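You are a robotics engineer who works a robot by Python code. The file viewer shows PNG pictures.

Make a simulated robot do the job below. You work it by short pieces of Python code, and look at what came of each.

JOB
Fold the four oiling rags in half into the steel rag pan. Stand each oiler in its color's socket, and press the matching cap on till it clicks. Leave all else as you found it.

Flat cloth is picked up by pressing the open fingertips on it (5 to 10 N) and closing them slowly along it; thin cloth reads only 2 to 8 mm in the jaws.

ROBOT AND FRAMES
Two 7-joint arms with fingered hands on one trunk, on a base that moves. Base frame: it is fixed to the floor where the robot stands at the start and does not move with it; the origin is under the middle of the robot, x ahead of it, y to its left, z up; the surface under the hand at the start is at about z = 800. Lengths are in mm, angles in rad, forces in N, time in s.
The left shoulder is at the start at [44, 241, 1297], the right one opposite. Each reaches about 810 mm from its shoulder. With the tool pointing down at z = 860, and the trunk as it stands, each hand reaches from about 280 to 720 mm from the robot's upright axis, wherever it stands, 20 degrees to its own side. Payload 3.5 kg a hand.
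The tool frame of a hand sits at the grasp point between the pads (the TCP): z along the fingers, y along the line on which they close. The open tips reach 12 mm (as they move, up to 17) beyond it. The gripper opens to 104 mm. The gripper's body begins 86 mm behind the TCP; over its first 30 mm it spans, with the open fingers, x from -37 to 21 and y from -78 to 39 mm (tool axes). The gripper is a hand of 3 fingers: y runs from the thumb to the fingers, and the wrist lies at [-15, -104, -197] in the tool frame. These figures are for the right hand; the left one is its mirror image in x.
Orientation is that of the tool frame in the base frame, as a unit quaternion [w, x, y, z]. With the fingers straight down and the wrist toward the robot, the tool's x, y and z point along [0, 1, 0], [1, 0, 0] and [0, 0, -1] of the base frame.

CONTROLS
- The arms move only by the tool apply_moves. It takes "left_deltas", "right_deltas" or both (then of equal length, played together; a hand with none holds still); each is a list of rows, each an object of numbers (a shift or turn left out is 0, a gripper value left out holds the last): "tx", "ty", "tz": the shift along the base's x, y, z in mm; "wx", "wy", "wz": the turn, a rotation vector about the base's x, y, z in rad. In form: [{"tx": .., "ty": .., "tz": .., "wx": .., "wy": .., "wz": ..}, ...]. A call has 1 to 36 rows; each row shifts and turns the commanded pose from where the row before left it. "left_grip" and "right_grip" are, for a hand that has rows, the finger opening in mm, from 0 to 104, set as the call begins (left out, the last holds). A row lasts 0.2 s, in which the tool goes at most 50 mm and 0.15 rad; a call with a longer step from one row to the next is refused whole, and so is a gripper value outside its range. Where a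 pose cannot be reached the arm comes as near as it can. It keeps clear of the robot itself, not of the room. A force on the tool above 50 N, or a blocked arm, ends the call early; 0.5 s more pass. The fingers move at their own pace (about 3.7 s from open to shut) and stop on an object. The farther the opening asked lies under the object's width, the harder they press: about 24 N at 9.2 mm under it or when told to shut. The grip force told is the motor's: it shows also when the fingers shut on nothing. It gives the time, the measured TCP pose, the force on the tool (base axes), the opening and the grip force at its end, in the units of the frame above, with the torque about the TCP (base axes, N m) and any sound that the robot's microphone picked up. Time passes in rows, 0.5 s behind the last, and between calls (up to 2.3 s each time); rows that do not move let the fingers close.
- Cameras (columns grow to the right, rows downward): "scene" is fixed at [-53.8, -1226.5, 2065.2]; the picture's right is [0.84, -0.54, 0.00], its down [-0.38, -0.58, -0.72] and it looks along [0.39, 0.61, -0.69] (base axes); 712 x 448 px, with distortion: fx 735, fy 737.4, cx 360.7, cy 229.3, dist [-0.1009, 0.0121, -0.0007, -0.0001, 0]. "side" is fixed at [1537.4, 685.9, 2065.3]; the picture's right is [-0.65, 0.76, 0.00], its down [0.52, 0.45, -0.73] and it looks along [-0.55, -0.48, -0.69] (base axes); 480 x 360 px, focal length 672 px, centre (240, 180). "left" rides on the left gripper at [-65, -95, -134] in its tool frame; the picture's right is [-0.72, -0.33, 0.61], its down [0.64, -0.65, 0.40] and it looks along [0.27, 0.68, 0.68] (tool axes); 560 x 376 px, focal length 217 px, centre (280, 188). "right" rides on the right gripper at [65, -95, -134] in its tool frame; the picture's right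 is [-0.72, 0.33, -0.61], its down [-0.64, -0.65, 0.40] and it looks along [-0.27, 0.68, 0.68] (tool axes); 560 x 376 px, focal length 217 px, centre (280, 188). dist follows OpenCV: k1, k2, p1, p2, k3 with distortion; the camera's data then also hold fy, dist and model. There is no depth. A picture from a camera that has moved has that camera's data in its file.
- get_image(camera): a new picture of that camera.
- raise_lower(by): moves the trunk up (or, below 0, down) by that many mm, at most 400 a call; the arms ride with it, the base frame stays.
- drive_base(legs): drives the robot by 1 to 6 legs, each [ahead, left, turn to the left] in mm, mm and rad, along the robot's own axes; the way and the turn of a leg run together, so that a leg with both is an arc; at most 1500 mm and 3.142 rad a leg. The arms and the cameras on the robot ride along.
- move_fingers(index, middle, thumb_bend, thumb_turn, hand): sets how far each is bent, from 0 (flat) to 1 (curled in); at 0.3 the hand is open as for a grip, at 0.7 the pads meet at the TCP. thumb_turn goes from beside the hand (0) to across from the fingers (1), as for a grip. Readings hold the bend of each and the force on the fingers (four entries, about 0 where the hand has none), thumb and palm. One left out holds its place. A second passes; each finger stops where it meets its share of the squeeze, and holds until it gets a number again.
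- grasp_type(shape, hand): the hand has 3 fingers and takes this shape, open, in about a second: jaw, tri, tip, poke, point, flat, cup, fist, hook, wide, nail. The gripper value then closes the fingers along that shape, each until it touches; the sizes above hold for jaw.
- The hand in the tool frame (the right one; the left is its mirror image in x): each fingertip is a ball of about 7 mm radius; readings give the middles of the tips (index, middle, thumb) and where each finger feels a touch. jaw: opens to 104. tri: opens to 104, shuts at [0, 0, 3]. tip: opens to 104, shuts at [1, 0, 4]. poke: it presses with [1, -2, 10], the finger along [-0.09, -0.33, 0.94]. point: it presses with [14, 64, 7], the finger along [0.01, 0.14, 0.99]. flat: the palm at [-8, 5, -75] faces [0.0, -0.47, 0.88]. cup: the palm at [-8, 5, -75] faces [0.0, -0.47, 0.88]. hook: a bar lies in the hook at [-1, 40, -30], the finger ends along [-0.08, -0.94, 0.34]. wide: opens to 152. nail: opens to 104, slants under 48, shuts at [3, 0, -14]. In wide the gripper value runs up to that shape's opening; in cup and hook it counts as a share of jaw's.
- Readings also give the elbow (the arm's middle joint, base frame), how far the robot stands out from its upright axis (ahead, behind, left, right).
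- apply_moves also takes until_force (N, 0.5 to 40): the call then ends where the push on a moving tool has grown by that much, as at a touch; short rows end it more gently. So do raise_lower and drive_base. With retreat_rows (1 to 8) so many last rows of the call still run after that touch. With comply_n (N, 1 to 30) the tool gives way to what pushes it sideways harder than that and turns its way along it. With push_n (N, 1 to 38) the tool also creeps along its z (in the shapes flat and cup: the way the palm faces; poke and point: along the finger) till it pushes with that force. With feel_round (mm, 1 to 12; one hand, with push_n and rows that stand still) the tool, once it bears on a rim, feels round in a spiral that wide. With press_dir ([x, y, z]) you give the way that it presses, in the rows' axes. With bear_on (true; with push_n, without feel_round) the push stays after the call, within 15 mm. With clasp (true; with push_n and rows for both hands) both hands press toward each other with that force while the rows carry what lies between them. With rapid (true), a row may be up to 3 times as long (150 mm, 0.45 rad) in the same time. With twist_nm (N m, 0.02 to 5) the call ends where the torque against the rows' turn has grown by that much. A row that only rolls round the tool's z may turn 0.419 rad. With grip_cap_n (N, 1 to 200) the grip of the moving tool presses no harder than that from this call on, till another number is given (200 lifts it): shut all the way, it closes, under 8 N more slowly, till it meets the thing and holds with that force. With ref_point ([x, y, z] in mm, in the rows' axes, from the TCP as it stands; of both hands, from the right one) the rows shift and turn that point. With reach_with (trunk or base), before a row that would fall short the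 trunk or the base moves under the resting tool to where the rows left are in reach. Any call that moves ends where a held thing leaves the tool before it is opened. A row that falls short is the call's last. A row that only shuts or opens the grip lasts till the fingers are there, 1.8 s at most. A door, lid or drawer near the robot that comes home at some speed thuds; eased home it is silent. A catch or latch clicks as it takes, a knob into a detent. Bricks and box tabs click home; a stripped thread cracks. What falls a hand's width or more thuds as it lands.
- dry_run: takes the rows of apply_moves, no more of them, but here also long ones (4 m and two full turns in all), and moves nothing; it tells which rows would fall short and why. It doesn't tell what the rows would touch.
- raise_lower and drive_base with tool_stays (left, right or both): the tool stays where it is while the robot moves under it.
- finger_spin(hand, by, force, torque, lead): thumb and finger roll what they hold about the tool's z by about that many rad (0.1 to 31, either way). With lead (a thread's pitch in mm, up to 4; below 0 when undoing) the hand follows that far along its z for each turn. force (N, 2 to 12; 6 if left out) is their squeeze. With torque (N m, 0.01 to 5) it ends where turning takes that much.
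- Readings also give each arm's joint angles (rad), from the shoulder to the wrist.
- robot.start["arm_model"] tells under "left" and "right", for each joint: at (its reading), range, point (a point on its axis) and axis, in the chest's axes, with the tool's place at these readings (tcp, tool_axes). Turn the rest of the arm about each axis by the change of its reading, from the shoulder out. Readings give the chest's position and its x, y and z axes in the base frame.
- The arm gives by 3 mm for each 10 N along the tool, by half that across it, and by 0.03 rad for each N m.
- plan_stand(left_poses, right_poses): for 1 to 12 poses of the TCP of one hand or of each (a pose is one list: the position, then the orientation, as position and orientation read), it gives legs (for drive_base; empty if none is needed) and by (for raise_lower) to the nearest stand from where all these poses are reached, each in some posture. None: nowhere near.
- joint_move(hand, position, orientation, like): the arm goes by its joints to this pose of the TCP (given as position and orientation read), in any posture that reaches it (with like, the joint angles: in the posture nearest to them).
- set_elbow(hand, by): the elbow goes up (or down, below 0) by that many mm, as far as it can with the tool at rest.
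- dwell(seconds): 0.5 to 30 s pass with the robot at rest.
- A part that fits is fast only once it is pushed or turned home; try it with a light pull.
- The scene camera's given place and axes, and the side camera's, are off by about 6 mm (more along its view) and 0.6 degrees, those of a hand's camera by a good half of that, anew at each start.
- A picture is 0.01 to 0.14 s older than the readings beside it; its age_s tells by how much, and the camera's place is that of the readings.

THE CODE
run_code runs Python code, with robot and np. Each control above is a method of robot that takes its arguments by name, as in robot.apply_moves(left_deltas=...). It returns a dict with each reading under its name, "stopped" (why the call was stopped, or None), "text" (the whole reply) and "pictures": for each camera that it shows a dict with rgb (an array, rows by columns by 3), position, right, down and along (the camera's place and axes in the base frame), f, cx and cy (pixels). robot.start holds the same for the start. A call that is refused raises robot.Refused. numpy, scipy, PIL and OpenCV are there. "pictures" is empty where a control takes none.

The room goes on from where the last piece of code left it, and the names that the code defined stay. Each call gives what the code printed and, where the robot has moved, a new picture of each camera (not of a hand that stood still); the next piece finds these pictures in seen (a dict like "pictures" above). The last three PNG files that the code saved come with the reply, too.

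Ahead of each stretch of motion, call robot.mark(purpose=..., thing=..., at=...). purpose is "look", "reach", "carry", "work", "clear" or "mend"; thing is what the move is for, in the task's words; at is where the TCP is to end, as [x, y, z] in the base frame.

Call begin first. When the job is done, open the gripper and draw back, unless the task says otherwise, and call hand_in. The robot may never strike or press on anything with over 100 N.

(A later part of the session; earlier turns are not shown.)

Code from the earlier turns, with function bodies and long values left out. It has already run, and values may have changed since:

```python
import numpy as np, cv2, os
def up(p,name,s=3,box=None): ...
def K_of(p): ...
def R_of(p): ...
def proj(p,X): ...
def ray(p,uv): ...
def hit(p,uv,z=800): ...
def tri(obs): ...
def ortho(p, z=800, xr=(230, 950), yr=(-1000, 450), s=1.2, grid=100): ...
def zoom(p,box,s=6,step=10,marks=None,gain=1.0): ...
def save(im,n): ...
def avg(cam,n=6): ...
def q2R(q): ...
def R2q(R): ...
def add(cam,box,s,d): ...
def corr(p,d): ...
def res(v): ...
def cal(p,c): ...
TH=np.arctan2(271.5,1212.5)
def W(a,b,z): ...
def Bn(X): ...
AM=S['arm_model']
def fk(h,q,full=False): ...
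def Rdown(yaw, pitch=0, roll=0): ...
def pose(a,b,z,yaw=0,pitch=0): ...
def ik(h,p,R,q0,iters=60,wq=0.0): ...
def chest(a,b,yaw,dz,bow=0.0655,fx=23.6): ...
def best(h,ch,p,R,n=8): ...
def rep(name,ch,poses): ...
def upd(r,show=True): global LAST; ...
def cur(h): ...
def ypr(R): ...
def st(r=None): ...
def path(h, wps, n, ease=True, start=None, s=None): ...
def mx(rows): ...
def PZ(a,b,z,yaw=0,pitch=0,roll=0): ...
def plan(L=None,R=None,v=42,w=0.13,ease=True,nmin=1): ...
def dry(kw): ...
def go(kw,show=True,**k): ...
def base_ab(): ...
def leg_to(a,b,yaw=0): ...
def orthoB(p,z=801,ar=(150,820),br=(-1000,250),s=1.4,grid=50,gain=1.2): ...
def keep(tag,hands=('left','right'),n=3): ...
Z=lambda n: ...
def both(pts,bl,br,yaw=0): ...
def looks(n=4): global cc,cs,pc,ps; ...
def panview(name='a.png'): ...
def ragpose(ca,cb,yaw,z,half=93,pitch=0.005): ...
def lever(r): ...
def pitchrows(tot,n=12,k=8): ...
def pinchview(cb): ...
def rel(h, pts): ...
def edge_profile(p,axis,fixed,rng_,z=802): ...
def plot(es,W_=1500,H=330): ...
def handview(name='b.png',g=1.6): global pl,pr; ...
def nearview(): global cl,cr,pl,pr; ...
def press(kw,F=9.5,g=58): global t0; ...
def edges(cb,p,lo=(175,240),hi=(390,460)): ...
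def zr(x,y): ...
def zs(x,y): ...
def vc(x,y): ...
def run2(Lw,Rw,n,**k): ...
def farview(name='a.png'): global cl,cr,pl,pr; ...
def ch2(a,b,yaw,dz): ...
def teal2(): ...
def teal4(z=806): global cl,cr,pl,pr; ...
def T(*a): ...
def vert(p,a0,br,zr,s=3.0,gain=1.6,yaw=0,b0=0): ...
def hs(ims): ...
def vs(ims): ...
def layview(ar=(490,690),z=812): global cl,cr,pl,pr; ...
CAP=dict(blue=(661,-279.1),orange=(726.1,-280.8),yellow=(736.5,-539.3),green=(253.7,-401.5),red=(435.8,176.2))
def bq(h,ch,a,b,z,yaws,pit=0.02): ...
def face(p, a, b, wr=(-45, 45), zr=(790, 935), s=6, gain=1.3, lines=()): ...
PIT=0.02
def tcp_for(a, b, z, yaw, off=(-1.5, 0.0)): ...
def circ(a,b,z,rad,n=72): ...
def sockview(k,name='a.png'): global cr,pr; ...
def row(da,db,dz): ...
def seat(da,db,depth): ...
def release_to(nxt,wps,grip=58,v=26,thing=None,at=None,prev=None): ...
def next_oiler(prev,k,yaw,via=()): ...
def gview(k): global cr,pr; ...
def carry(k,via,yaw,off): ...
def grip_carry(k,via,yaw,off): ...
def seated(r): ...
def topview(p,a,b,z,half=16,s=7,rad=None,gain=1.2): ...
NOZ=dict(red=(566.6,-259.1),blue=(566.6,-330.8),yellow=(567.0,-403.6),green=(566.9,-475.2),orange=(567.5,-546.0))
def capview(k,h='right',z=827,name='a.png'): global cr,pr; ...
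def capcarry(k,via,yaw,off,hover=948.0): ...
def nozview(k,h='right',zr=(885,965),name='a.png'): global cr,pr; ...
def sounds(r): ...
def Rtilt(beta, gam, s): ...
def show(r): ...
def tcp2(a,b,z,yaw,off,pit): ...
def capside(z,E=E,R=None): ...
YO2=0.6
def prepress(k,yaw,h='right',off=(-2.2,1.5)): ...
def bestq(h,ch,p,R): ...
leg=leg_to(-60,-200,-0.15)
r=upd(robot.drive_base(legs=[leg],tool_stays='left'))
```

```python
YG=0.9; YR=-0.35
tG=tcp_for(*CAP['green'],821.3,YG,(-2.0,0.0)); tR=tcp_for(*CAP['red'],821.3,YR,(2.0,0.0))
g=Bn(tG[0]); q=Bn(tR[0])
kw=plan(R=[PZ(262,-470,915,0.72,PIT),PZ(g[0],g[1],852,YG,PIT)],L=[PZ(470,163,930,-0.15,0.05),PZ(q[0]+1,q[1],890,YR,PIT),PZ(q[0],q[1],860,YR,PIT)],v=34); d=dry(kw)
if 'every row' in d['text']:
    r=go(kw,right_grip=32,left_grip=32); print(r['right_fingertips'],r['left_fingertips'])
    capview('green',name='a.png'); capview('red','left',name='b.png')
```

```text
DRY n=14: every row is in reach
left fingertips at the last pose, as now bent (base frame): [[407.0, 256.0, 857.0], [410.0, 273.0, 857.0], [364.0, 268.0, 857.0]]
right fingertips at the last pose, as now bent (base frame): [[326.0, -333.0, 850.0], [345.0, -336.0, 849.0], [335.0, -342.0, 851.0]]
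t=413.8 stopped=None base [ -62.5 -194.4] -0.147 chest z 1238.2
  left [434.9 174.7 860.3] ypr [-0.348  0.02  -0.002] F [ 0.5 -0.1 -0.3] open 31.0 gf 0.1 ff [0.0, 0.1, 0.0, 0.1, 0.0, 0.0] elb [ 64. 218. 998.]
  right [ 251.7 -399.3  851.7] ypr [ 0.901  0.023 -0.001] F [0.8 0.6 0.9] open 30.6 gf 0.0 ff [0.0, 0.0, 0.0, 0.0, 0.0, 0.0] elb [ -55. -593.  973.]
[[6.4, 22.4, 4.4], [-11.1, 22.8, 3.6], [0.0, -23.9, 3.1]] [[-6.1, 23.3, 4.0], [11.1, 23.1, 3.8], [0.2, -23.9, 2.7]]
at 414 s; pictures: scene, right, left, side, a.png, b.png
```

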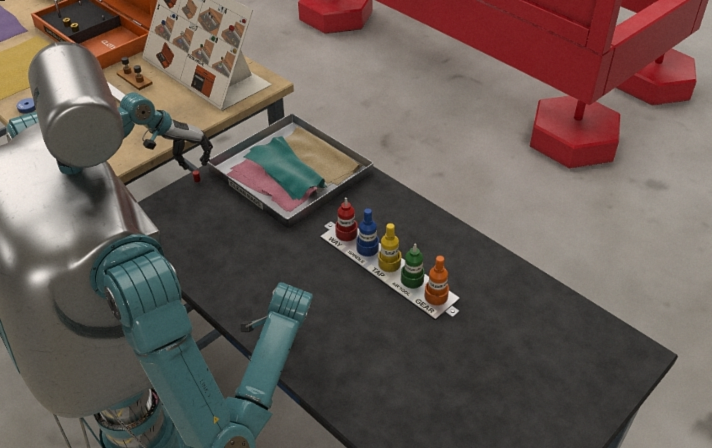

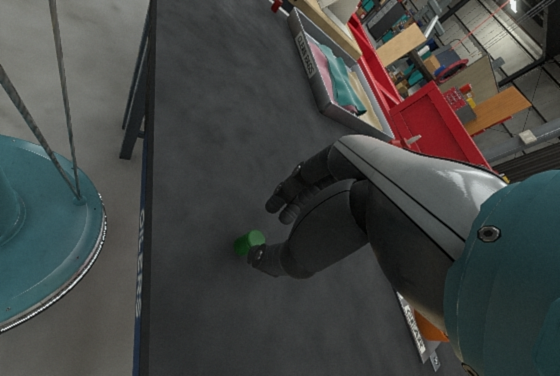

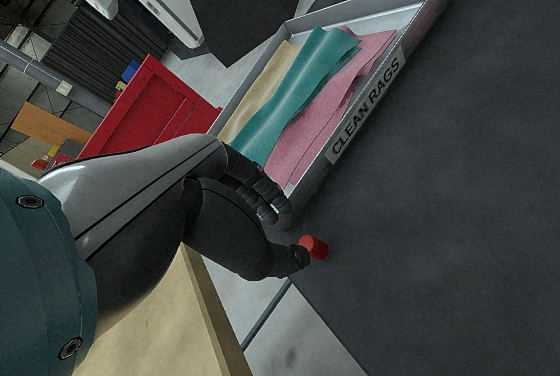

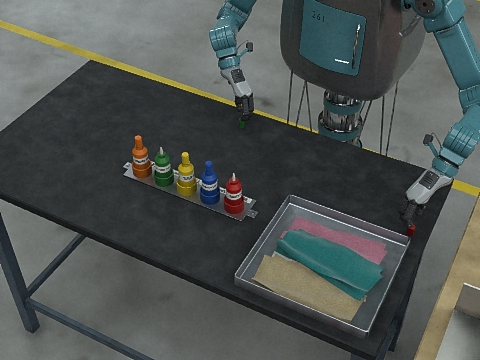

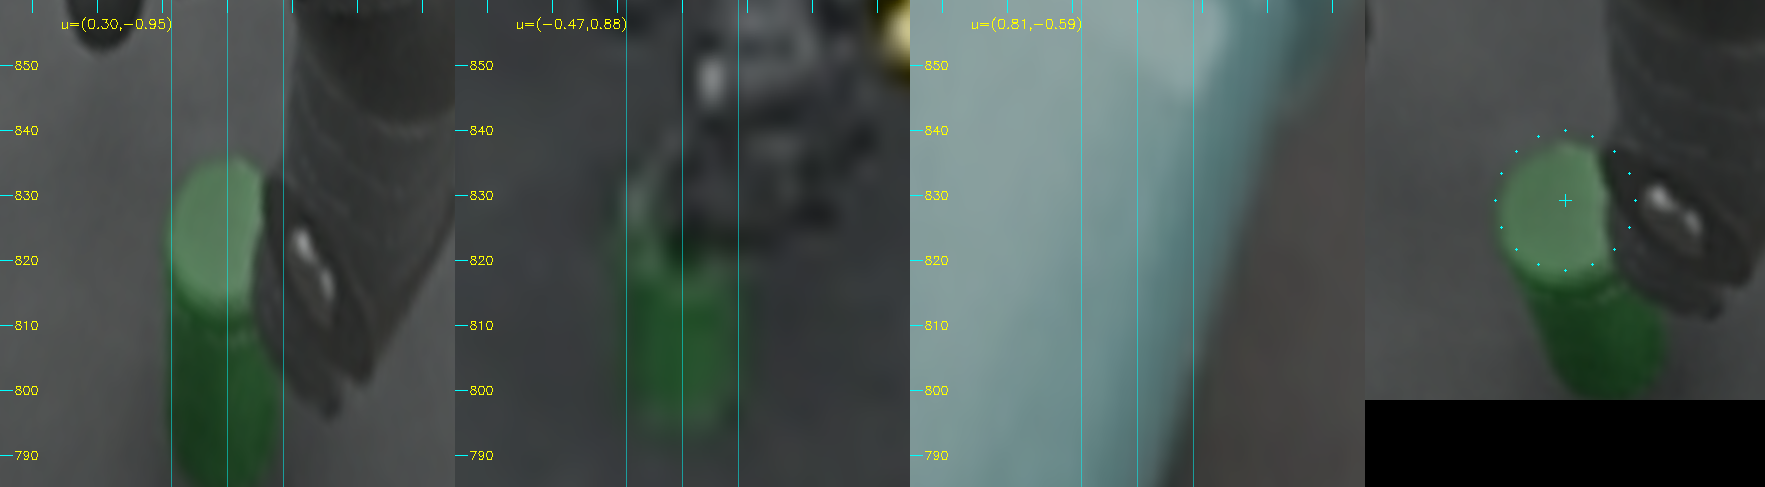

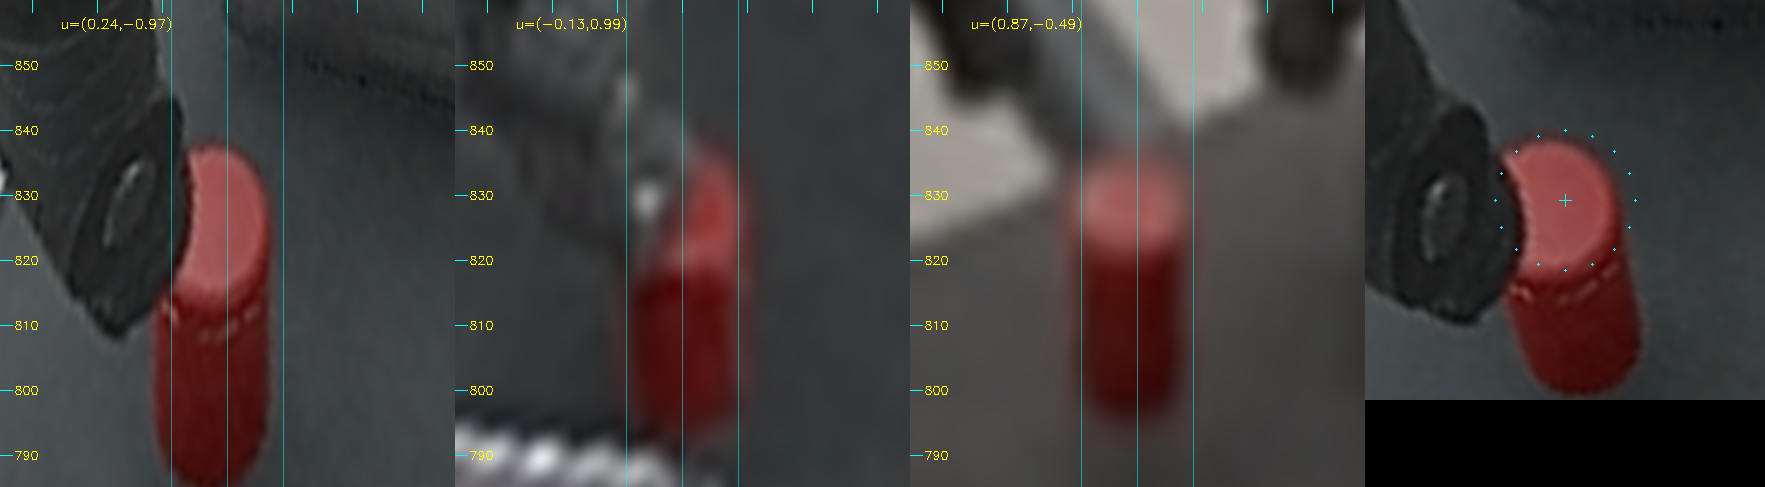

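```python
CAP['green']=(252.3,-401.3); CAP['red']=(435.1,177.7)
tG=tcp_for(*CAP['green'],821.3,YG,(-2.0,0.0)); tR=tcp_for(*CAP['red'],821.3,YR,(2.0,0.0))
r=go(plan(R=[tG],L=[tR],v=12),until_force=4)
if not r['stopped']:
    r=go(dict(right_deltas=Z(4),left_deltas=Z(4)),right_grip=0,left_grip=0,grip_cap_n=6)
    print(r['right_fingertips'],r['left_fingertips'])
capview('green',name='a.png'); capview('red','left',name='b.png')
```

```text
t=416.0 stopped=stopped in row 6 (left hand): the force on the tool changed by as much as was asked; the commanded pose now lies on the row's line, as far along as the tool got base [ -62.5 -194.3] -0.147 chest z 1238.2
  left [433.7 175.3 827.5] ypr [-0.348  0.018 -0.   ] F [-2.8 -0.5 -0.4] open 30.4 gf 0.0 ff [0.0, 2.7, 0.0, 0.1, 0.0, 0.0] elb [ 59. 210. 992.]
  right [ 250.8 -401.4  826.3] ypr [0.901 0.014 0.001] F [0.4 0.5 0.8] open 30.6 gf 0.0 ff [0.1, 0.0, 0.1, 0.0, 0.1, 0.0] elb [ -62. -591.  973.]
  ! left_touch: [-, [13.5, 43.2, -6.5], -]
at 416 s; pictures: scene, right, left, side, a.png, b.png
```

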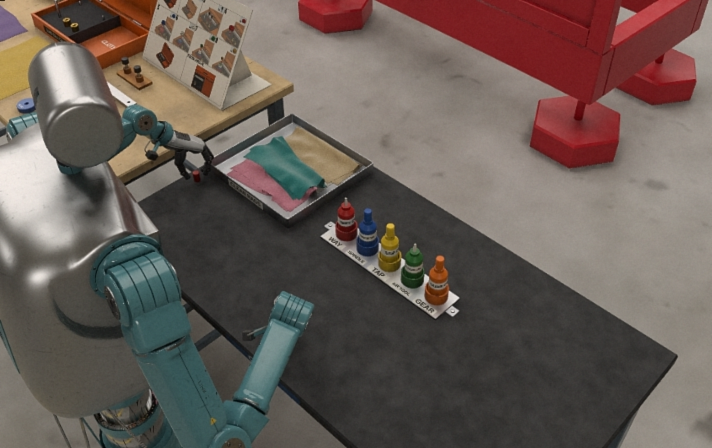

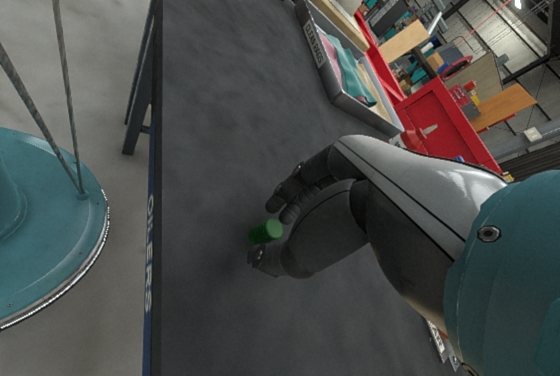

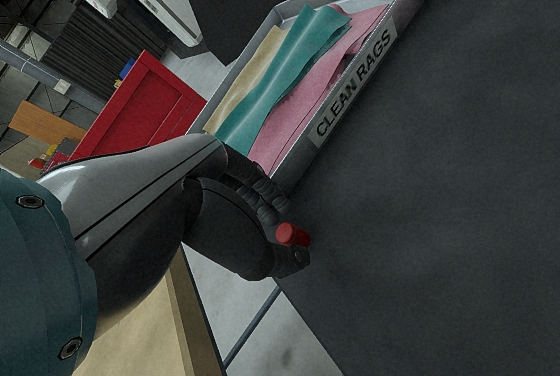

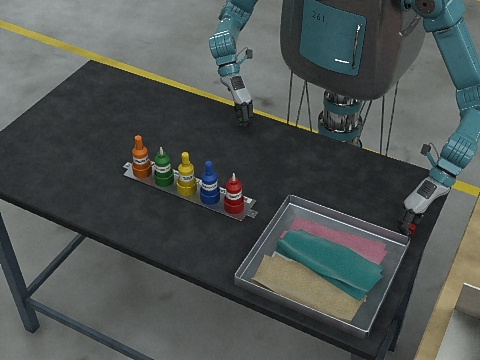

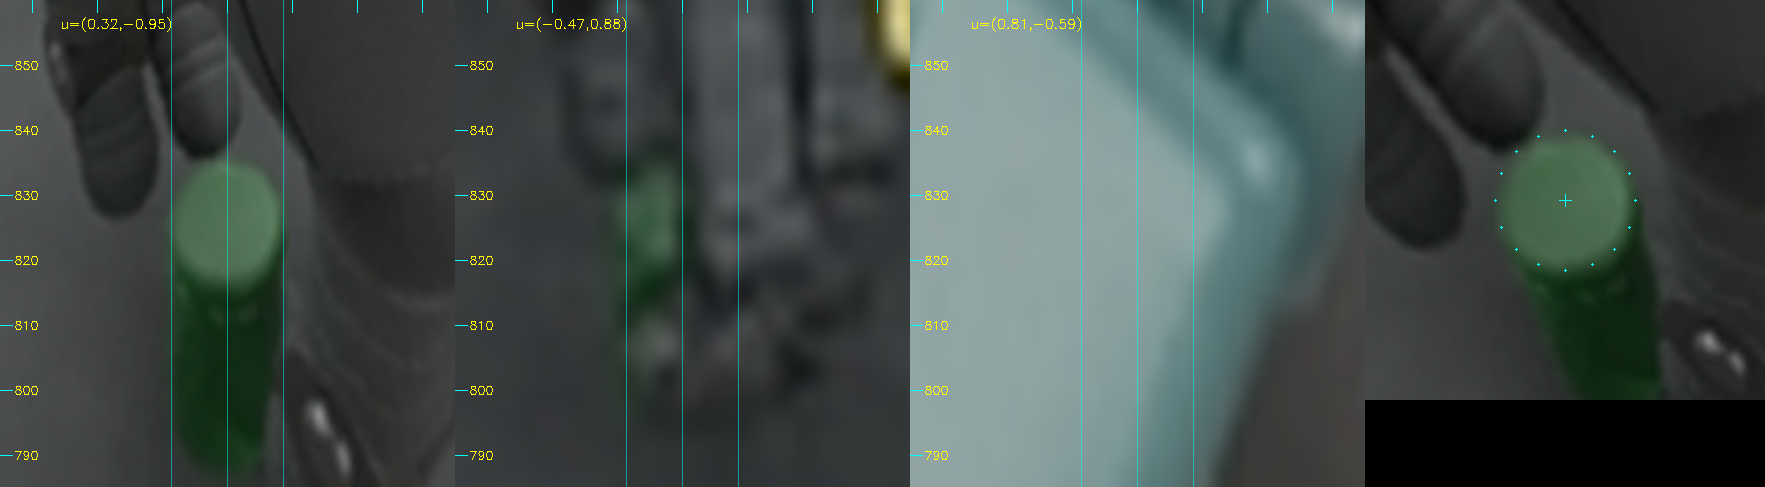

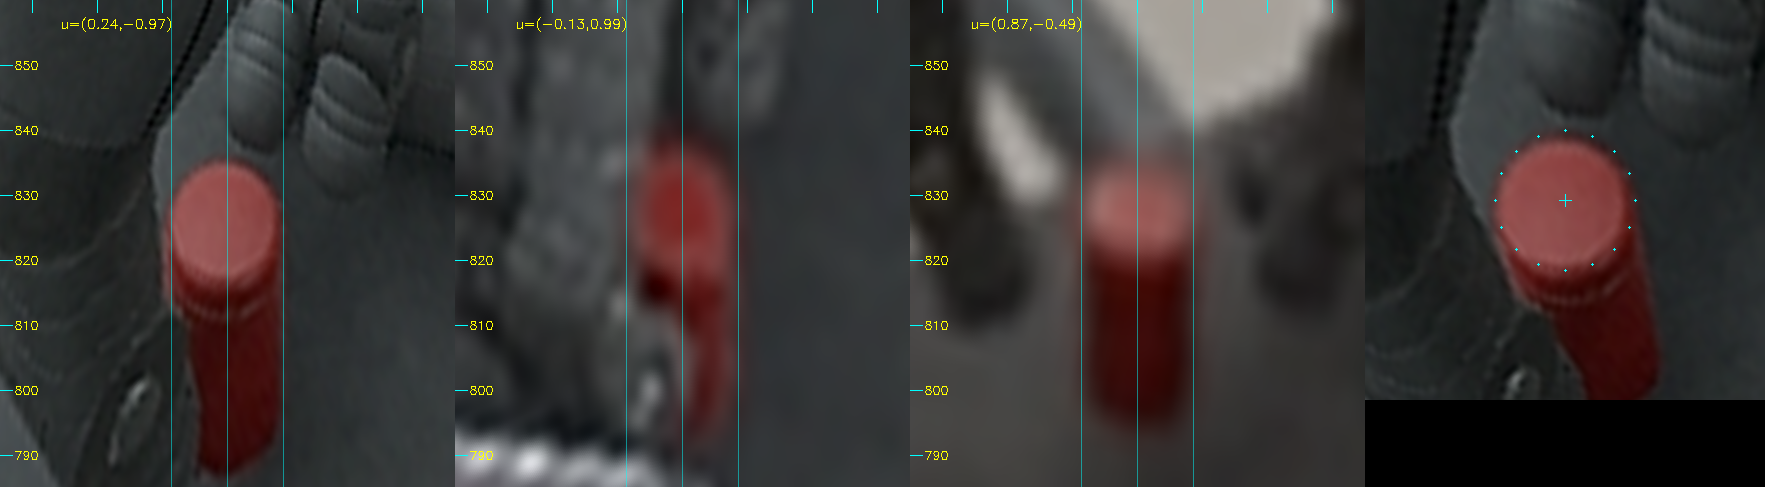

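```python
tR=tcp_for(*CAP['red'],822.8,YR,(2.0,2.5))
pl=Bn(cur('left')[0]); q=Bn(tR[0]); d=q-pl; print(d)
L=[row(d[0],d[1],0),row(0,0,d[2]*.5),row(0,0,d[2]*.5)]
R=path('right',[tG],3,ease=False)
r=go(dict(left_deltas=L,right_deltas=R),left_grip=24,right_grip=26)
if not r['stopped']:
    r=go(dict(right_deltas=Z(4),left_deltas=Z(4)),right_grip=0,left_grip=0,grip_cap_n=6)
    print(r['right_fingertips'],r['left_fingertips'])
capview('green',name='a.png'); capview('red','left',name='b.png')
```

```text
[-1.6123653   1.40464848 -4.7       ]
t=417.1 stopped=None base [ -62.5 -194.3] -0.147 chest z 1238.2
  left [432.8 176.7 823.1] ypr [-0.348  0.018 -0.   ] F [ 0.   0.1 -0.4] open 22.3 gf 0.1 ff [0.0, 0.0, 0.1, 0.0, 0.1, 0.0] elb [ 58. 209. 992.]
  right [ 251.3 -399.6  821.2] ypr [ 0.901  0.023 -0.001] F [0.2 1.  1.2] open 26.9 gf 0.0 ff [0.0, 0.0, 0.0, 0.0, 0.0, 0.1] elb [ -64. -589.  972.]
t=418.9 stopped=None base [ -62.5 -194.4] -0.147 chest z 1238.2
  left [432.7 176.6 823.1] ypr [-0.348  0.018 -0.   ] F [-0.3 -0.2  0. ] open 11.8 gf 6.1 ff [3.5, 2.6, 0.0, 0.1, 5.4, 0.0] elb [ 58. 209. 992.]
  right [ 251.2 -399.7  821.4] ypr [ 0.901  0.023 -0.001] F [0.1 0.8 1.2] open 9.5 gf 4.1 ff [1.5, 2.0, 0.1, 0.1, 3.9, 0.0] elb [ -64. -589.  972.]
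  ! left_touch: [[-1.6, 6.9, 4.6], [8.0, 8.1, 4.1], [-0.2, -8.0, 2.8]]
  ! right_touch: [[3.3, 6.1, 3.8], [-9.2, 6.6, 4.4], [-0.9, -9.0, 3.0]]
[[6.1, 10.0, 4.4], [-11.0, 10.8, 3.8], [-0.1, -14.7, 2.6]] [[-6.6, 9.3, 4.1], [10.1, 11.3, 4.3], [0.1, -14.1, 2.1]]
at 419 s; pictures: scene, right, left, side, a.png, b.png
```

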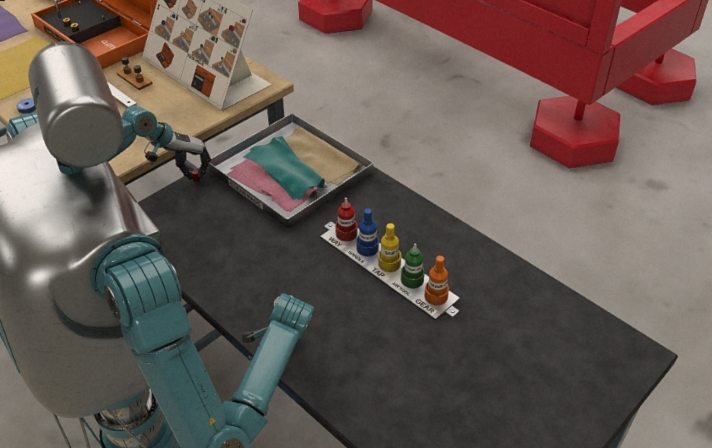

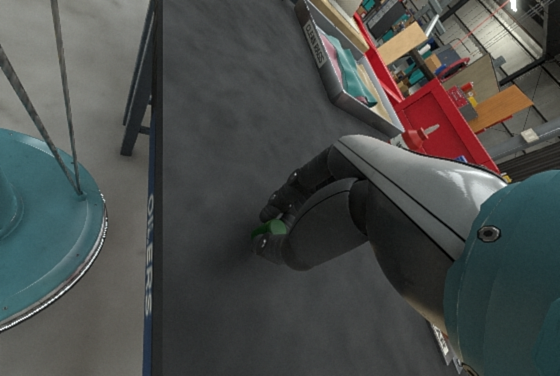

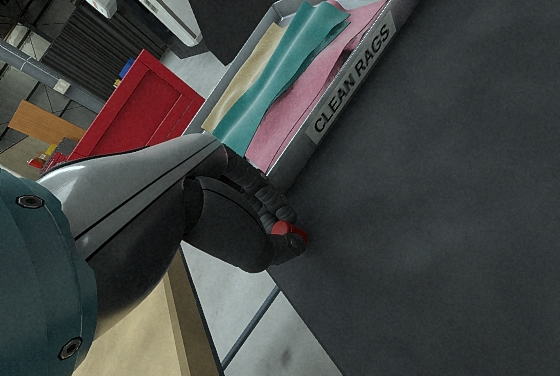

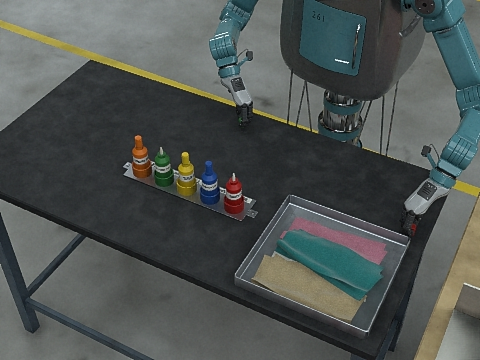

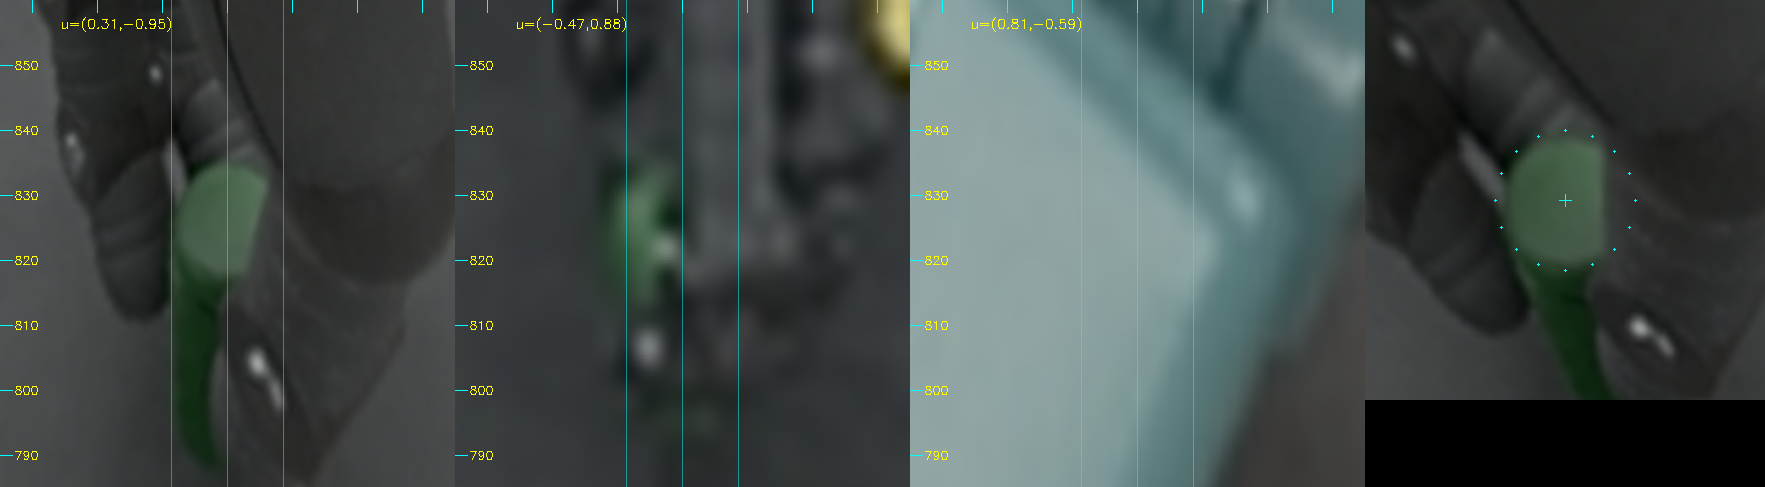

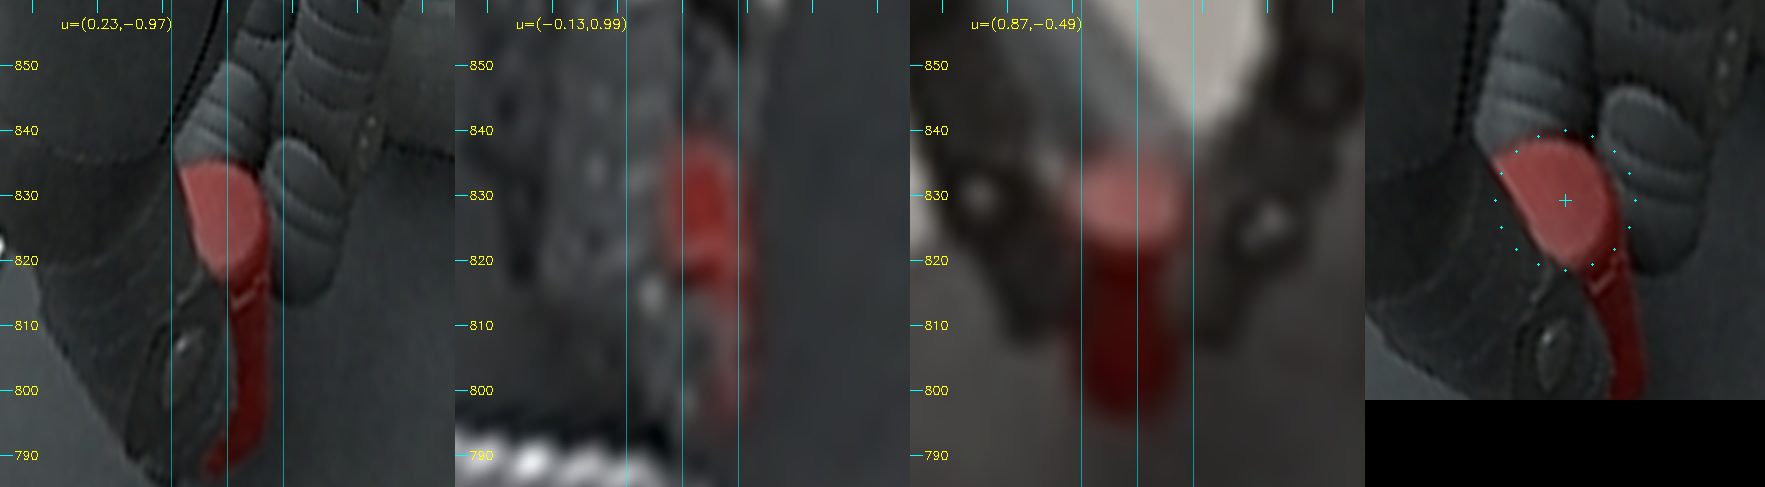

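```python
YG2=0.5; YR2=-0.6
hG=tcp_for(*NOZ['green'],948.5,YG2,(-2.3,-0.7)); hR=tcp_for(*NOZ['red'],950.5,YR2,(3.7,0.4))
robot.mark(purpose='carry',thing='green cap and red cap',at=list(hG[0]-[0,0,25]))
kw=plan(R=[PZ(254,-400,846,YG,PIT),PZ(380,-432,915,0.72,PIT),PZ(510,-462,956,0.55,PIT),hG],
        L=[PZ(430,176,856,YR,PIT),PZ(440,100,905,-0.4,PIT),PZ(500,-80,945,-0.5,PIT),PZ(550,-215,958,-0.58,PIT),hR],v=30); d=dry(kw)
if 'every row' in d['text']:
    r=go(kw); print(r['right_fingertips'],r['left_fingertips'],Bn(hG[0]).round(1),Bn(hR[0]).round(1))
    nozview('green',name='a.png'); nozview('red','left',name='b.png')
```

```text
DRY n=23: every row is in reach
left fingertips at the last pose, as now bent (base frame): [[615.0, -141.0, 947.0], [623.0, -126.0, 947.0], [595.0, -127.0, 948.0]]
right fingertips at the last pose, as now bent (base frame): [[660.0, -327.0, 945.0], [672.0, -339.0, 945.0], [645.0, -348.0, 945.0]]
t=424.0 stopped=None base [ -62.5 -194.4] -0.147 chest z 1238.6
  left [ 564.6 -262.3  950.9] ypr [-0.607  0.022 -0.   ] F [ 0.3  0.  -0.3] open 9.4 gf 6.1 ff [2.7, 3.4, 0.0, 0.1, 5.7, 0.0] elb [ 283.   -7. 1073.]
  right [ 566.6 -473.   949. ] ypr [ 0.501  0.021 -0.004] F [0.3 1.  0.3] open 9.8 gf 5.0 ff [2.0, 3.3, 0.0, 0.2, 5.0, 0.1] elb [ 205. -538. 1084.]
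  ! left_touch: [[-0.9, 7.5, 4.2], [7.7, 8.2, 3.6], [1.3, -8.1, 3.8]]
  ! right_touch: [[2.9, 6.2, 4.0], [-8.1, 6.1, 4.7], [-0.8, -9.6, 3.1]]
[[6.1, 10.0, 4.4], [-11.0, 10.8, 3.8], [-0.1, -14.7, 2.6]] [[-4.8, 10.9, 4.1], [10.1, 11.3, 4.3], [1.6, -14.3, 2.6]] [ 566.4 -472.8  948.5] [ 564.2 -261.9  950.5]
at 424 s; pictures: scene, right, left, side, a.png, b.png
```

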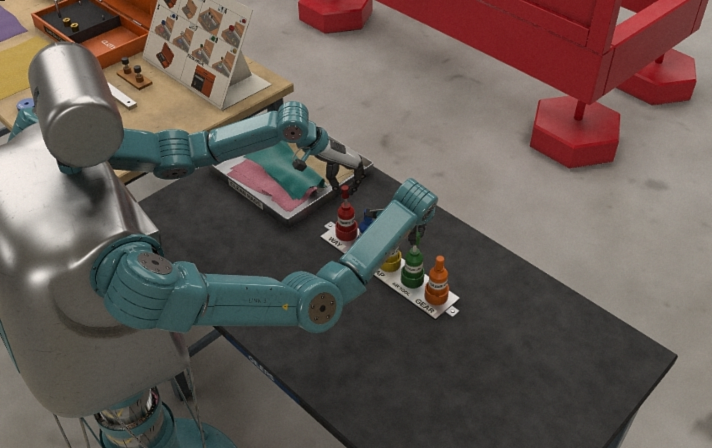

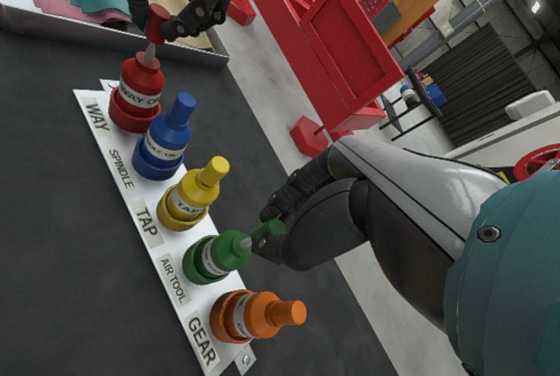

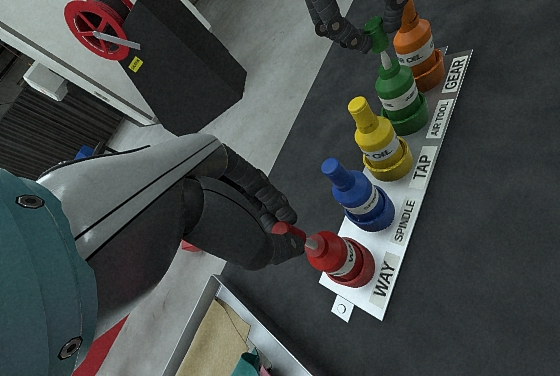

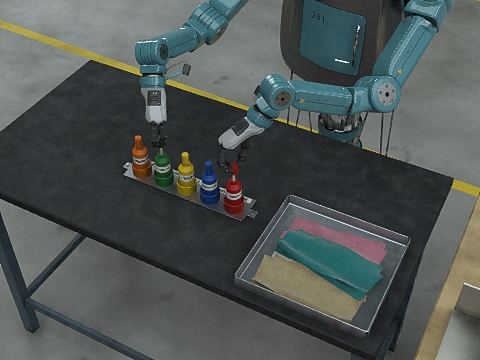

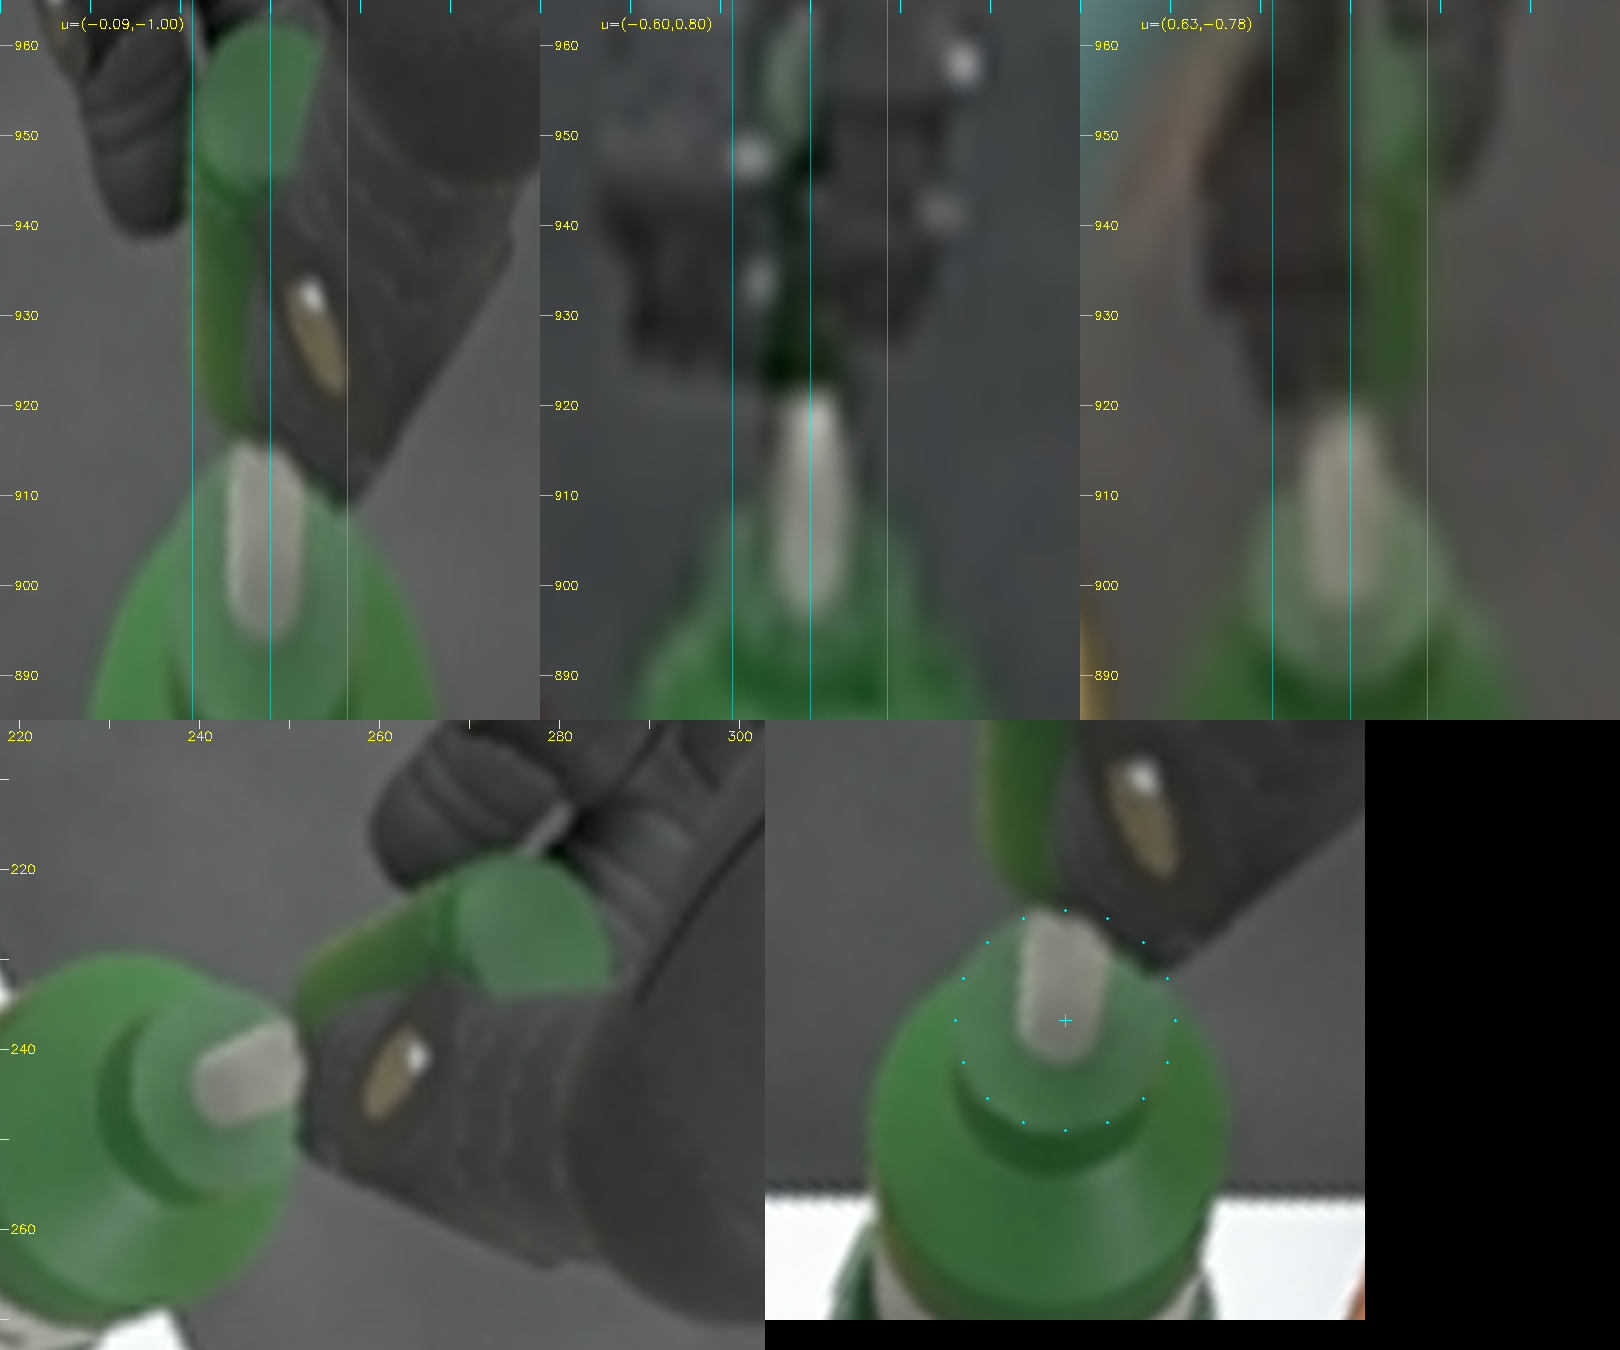

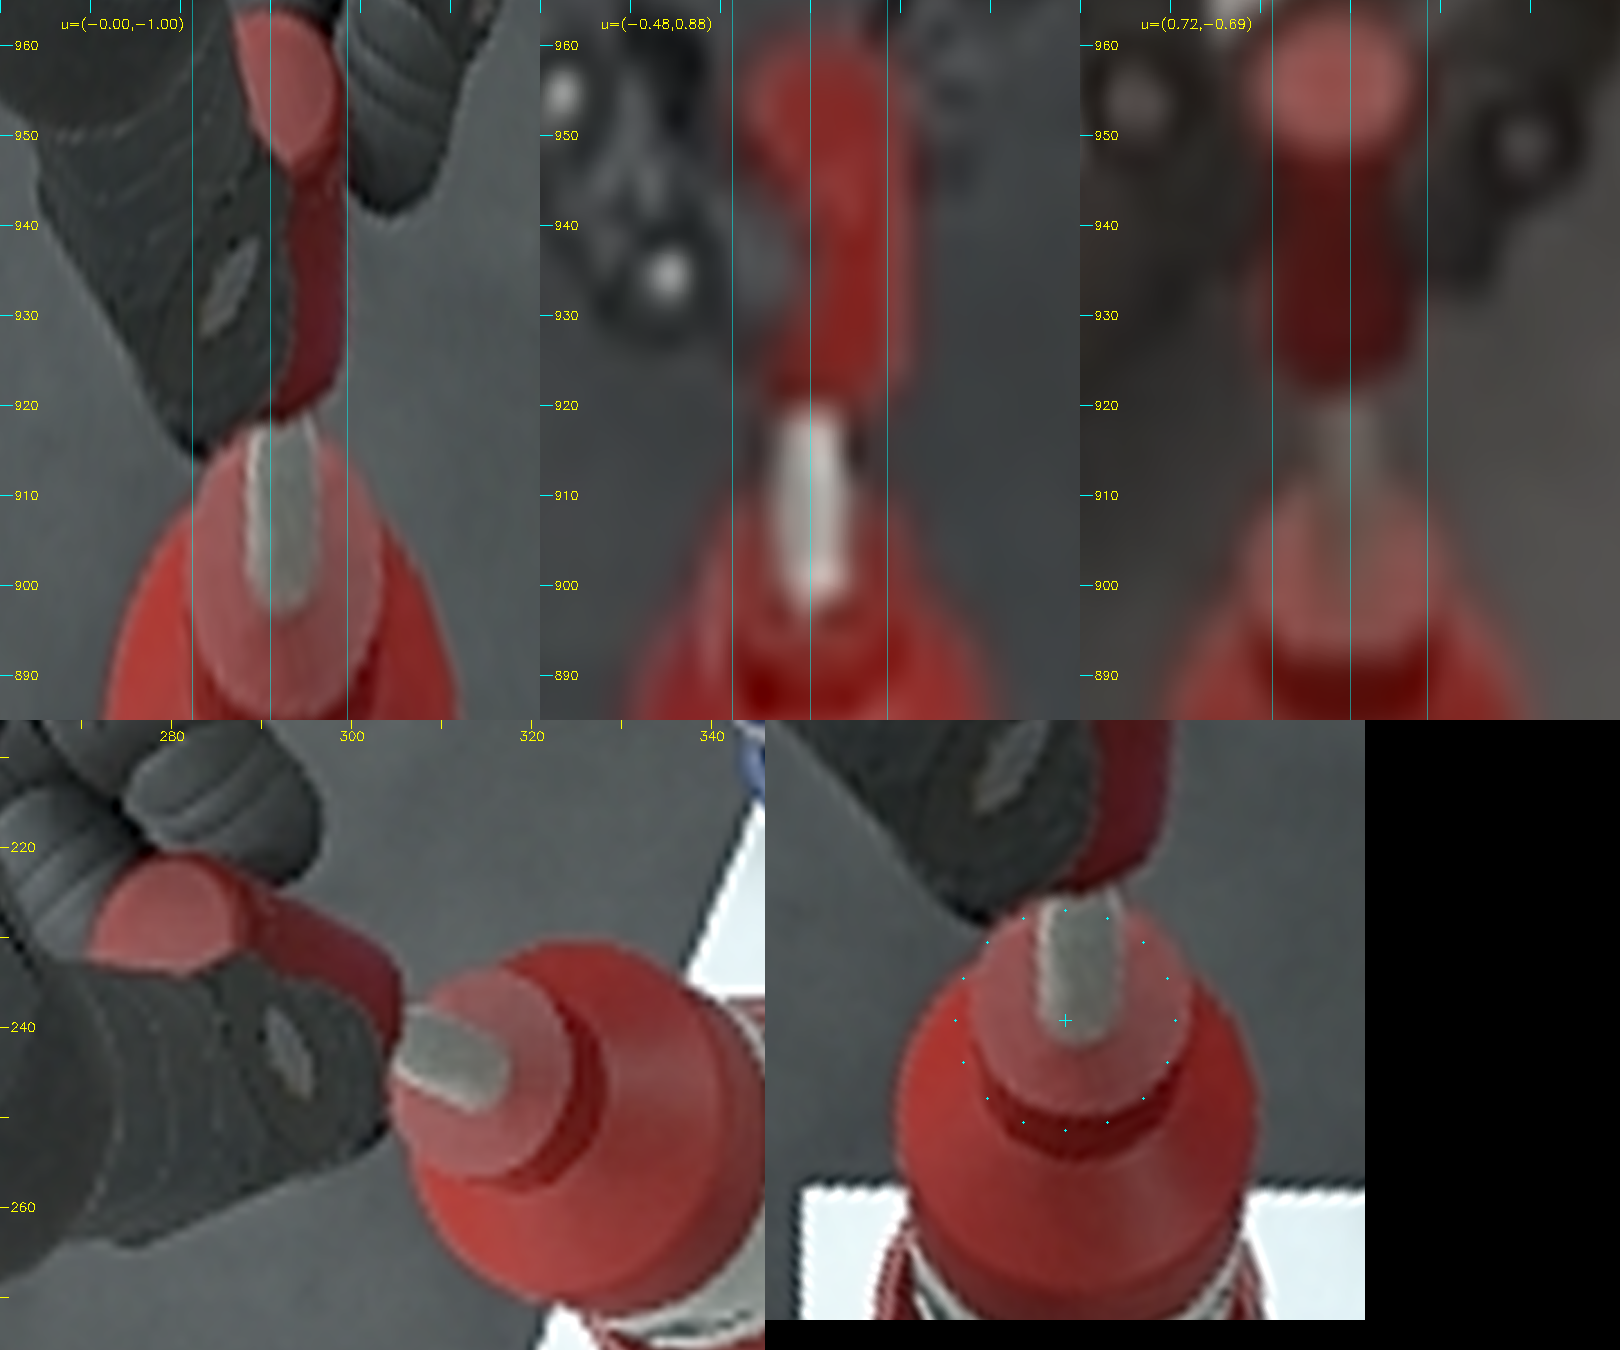

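```python
cl=cal(avg('left',10),'left'); cr=cal(avg('right',10),'right')
save(hs([face(cl,*NOZ['green'],wr=(-30,30),zr=(885,965),s=9,lines=(-8.6,8.6),gain=1.6),face(cr,*NOZ['red'],wr=(-30,30),zr=(885,965),s=9,lines=(-8.6,8.6),gain=1.6)]),'a.png')
```

```text
at 424 s; pictures: a.png
```

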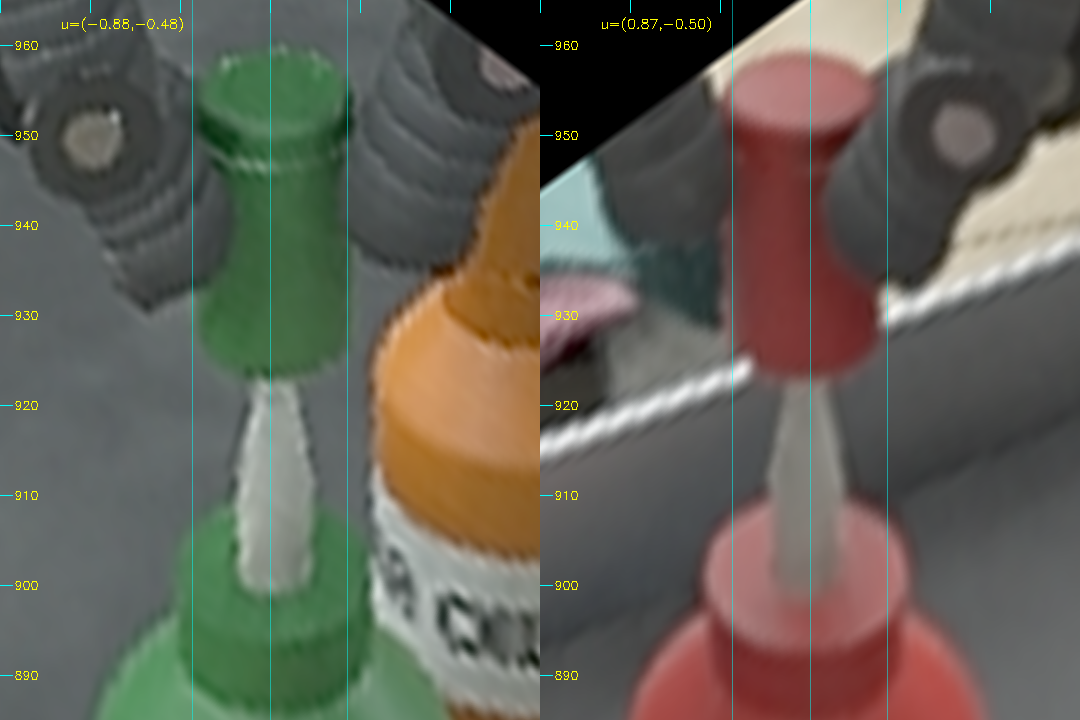

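```python
dn=[row(0,0,-5)]*3+[row(0,0,-4),row(0,0,-2.5)]
r=go(dict(right_deltas=[row(-0.4,0.5,-2.5)]+dn,left_deltas=[row(0.2,-1.9,-2.5)]+dn),until_force=3); print(r['right_fingertips'],r['left_fingertips'])
def cross():
    global cl,cr
    cl=cal(avg('left',10),'left'); cr=cal(avg('right',10),'right')
    save(hs([face(p,*NOZ[k],wr=(-25,25),zr=(875,960),s=8,lines=(-8.6,8.6),gain=1.6) for p,k in ((cl,'green'),(cr,'green'),(cr,'red'),(cl,'red'))]),'a.png')
cross()
```

```text
t=425.6 stopped=None base [ -62.5 -194.4] -0.147 chest z 1238.6
  left [ 565.  -263.9  926.6] ypr [-0.606  0.022 -0.   ] F [ 0.2 -0.2  0.6] open 11.0 gf 6.2 ff [2.6, 3.3, 0.0, 0.0, 5.9, 0.1] elb [ 278.   -9. 1065.]
  right [ 565.7 -472.5  924.9] ypr [0.497 0.019 0.002] F [0.6 0.9 1.4] open 8.9 gf 4.5 ff [1.9, 2.9, 0.0, 0.0, 4.6, 0.0] elb [ 201. -535. 1077.]
  ! left_touch: [[-1.8, 6.1, 3.8], [7.6, 8.0, 3.6], [1.2, -8.6, 3.2]]
  ! right_touch: [[3.9, 5.4, 3.5], [-8.3, 5.7, 3.6], [0.2, -9.7, 3.8]]
[[6.1, 10.0, 4.4], [-10.1, 11.2, 4.3], [0.8, -15.3, 3.6]] [[-6.1, 10.1, 3.5], [10.1, 11.3, 4.3], [0.3, -13.5, 2.1]]
at 426 s; pictures: scene, right, left, side, a.png
```

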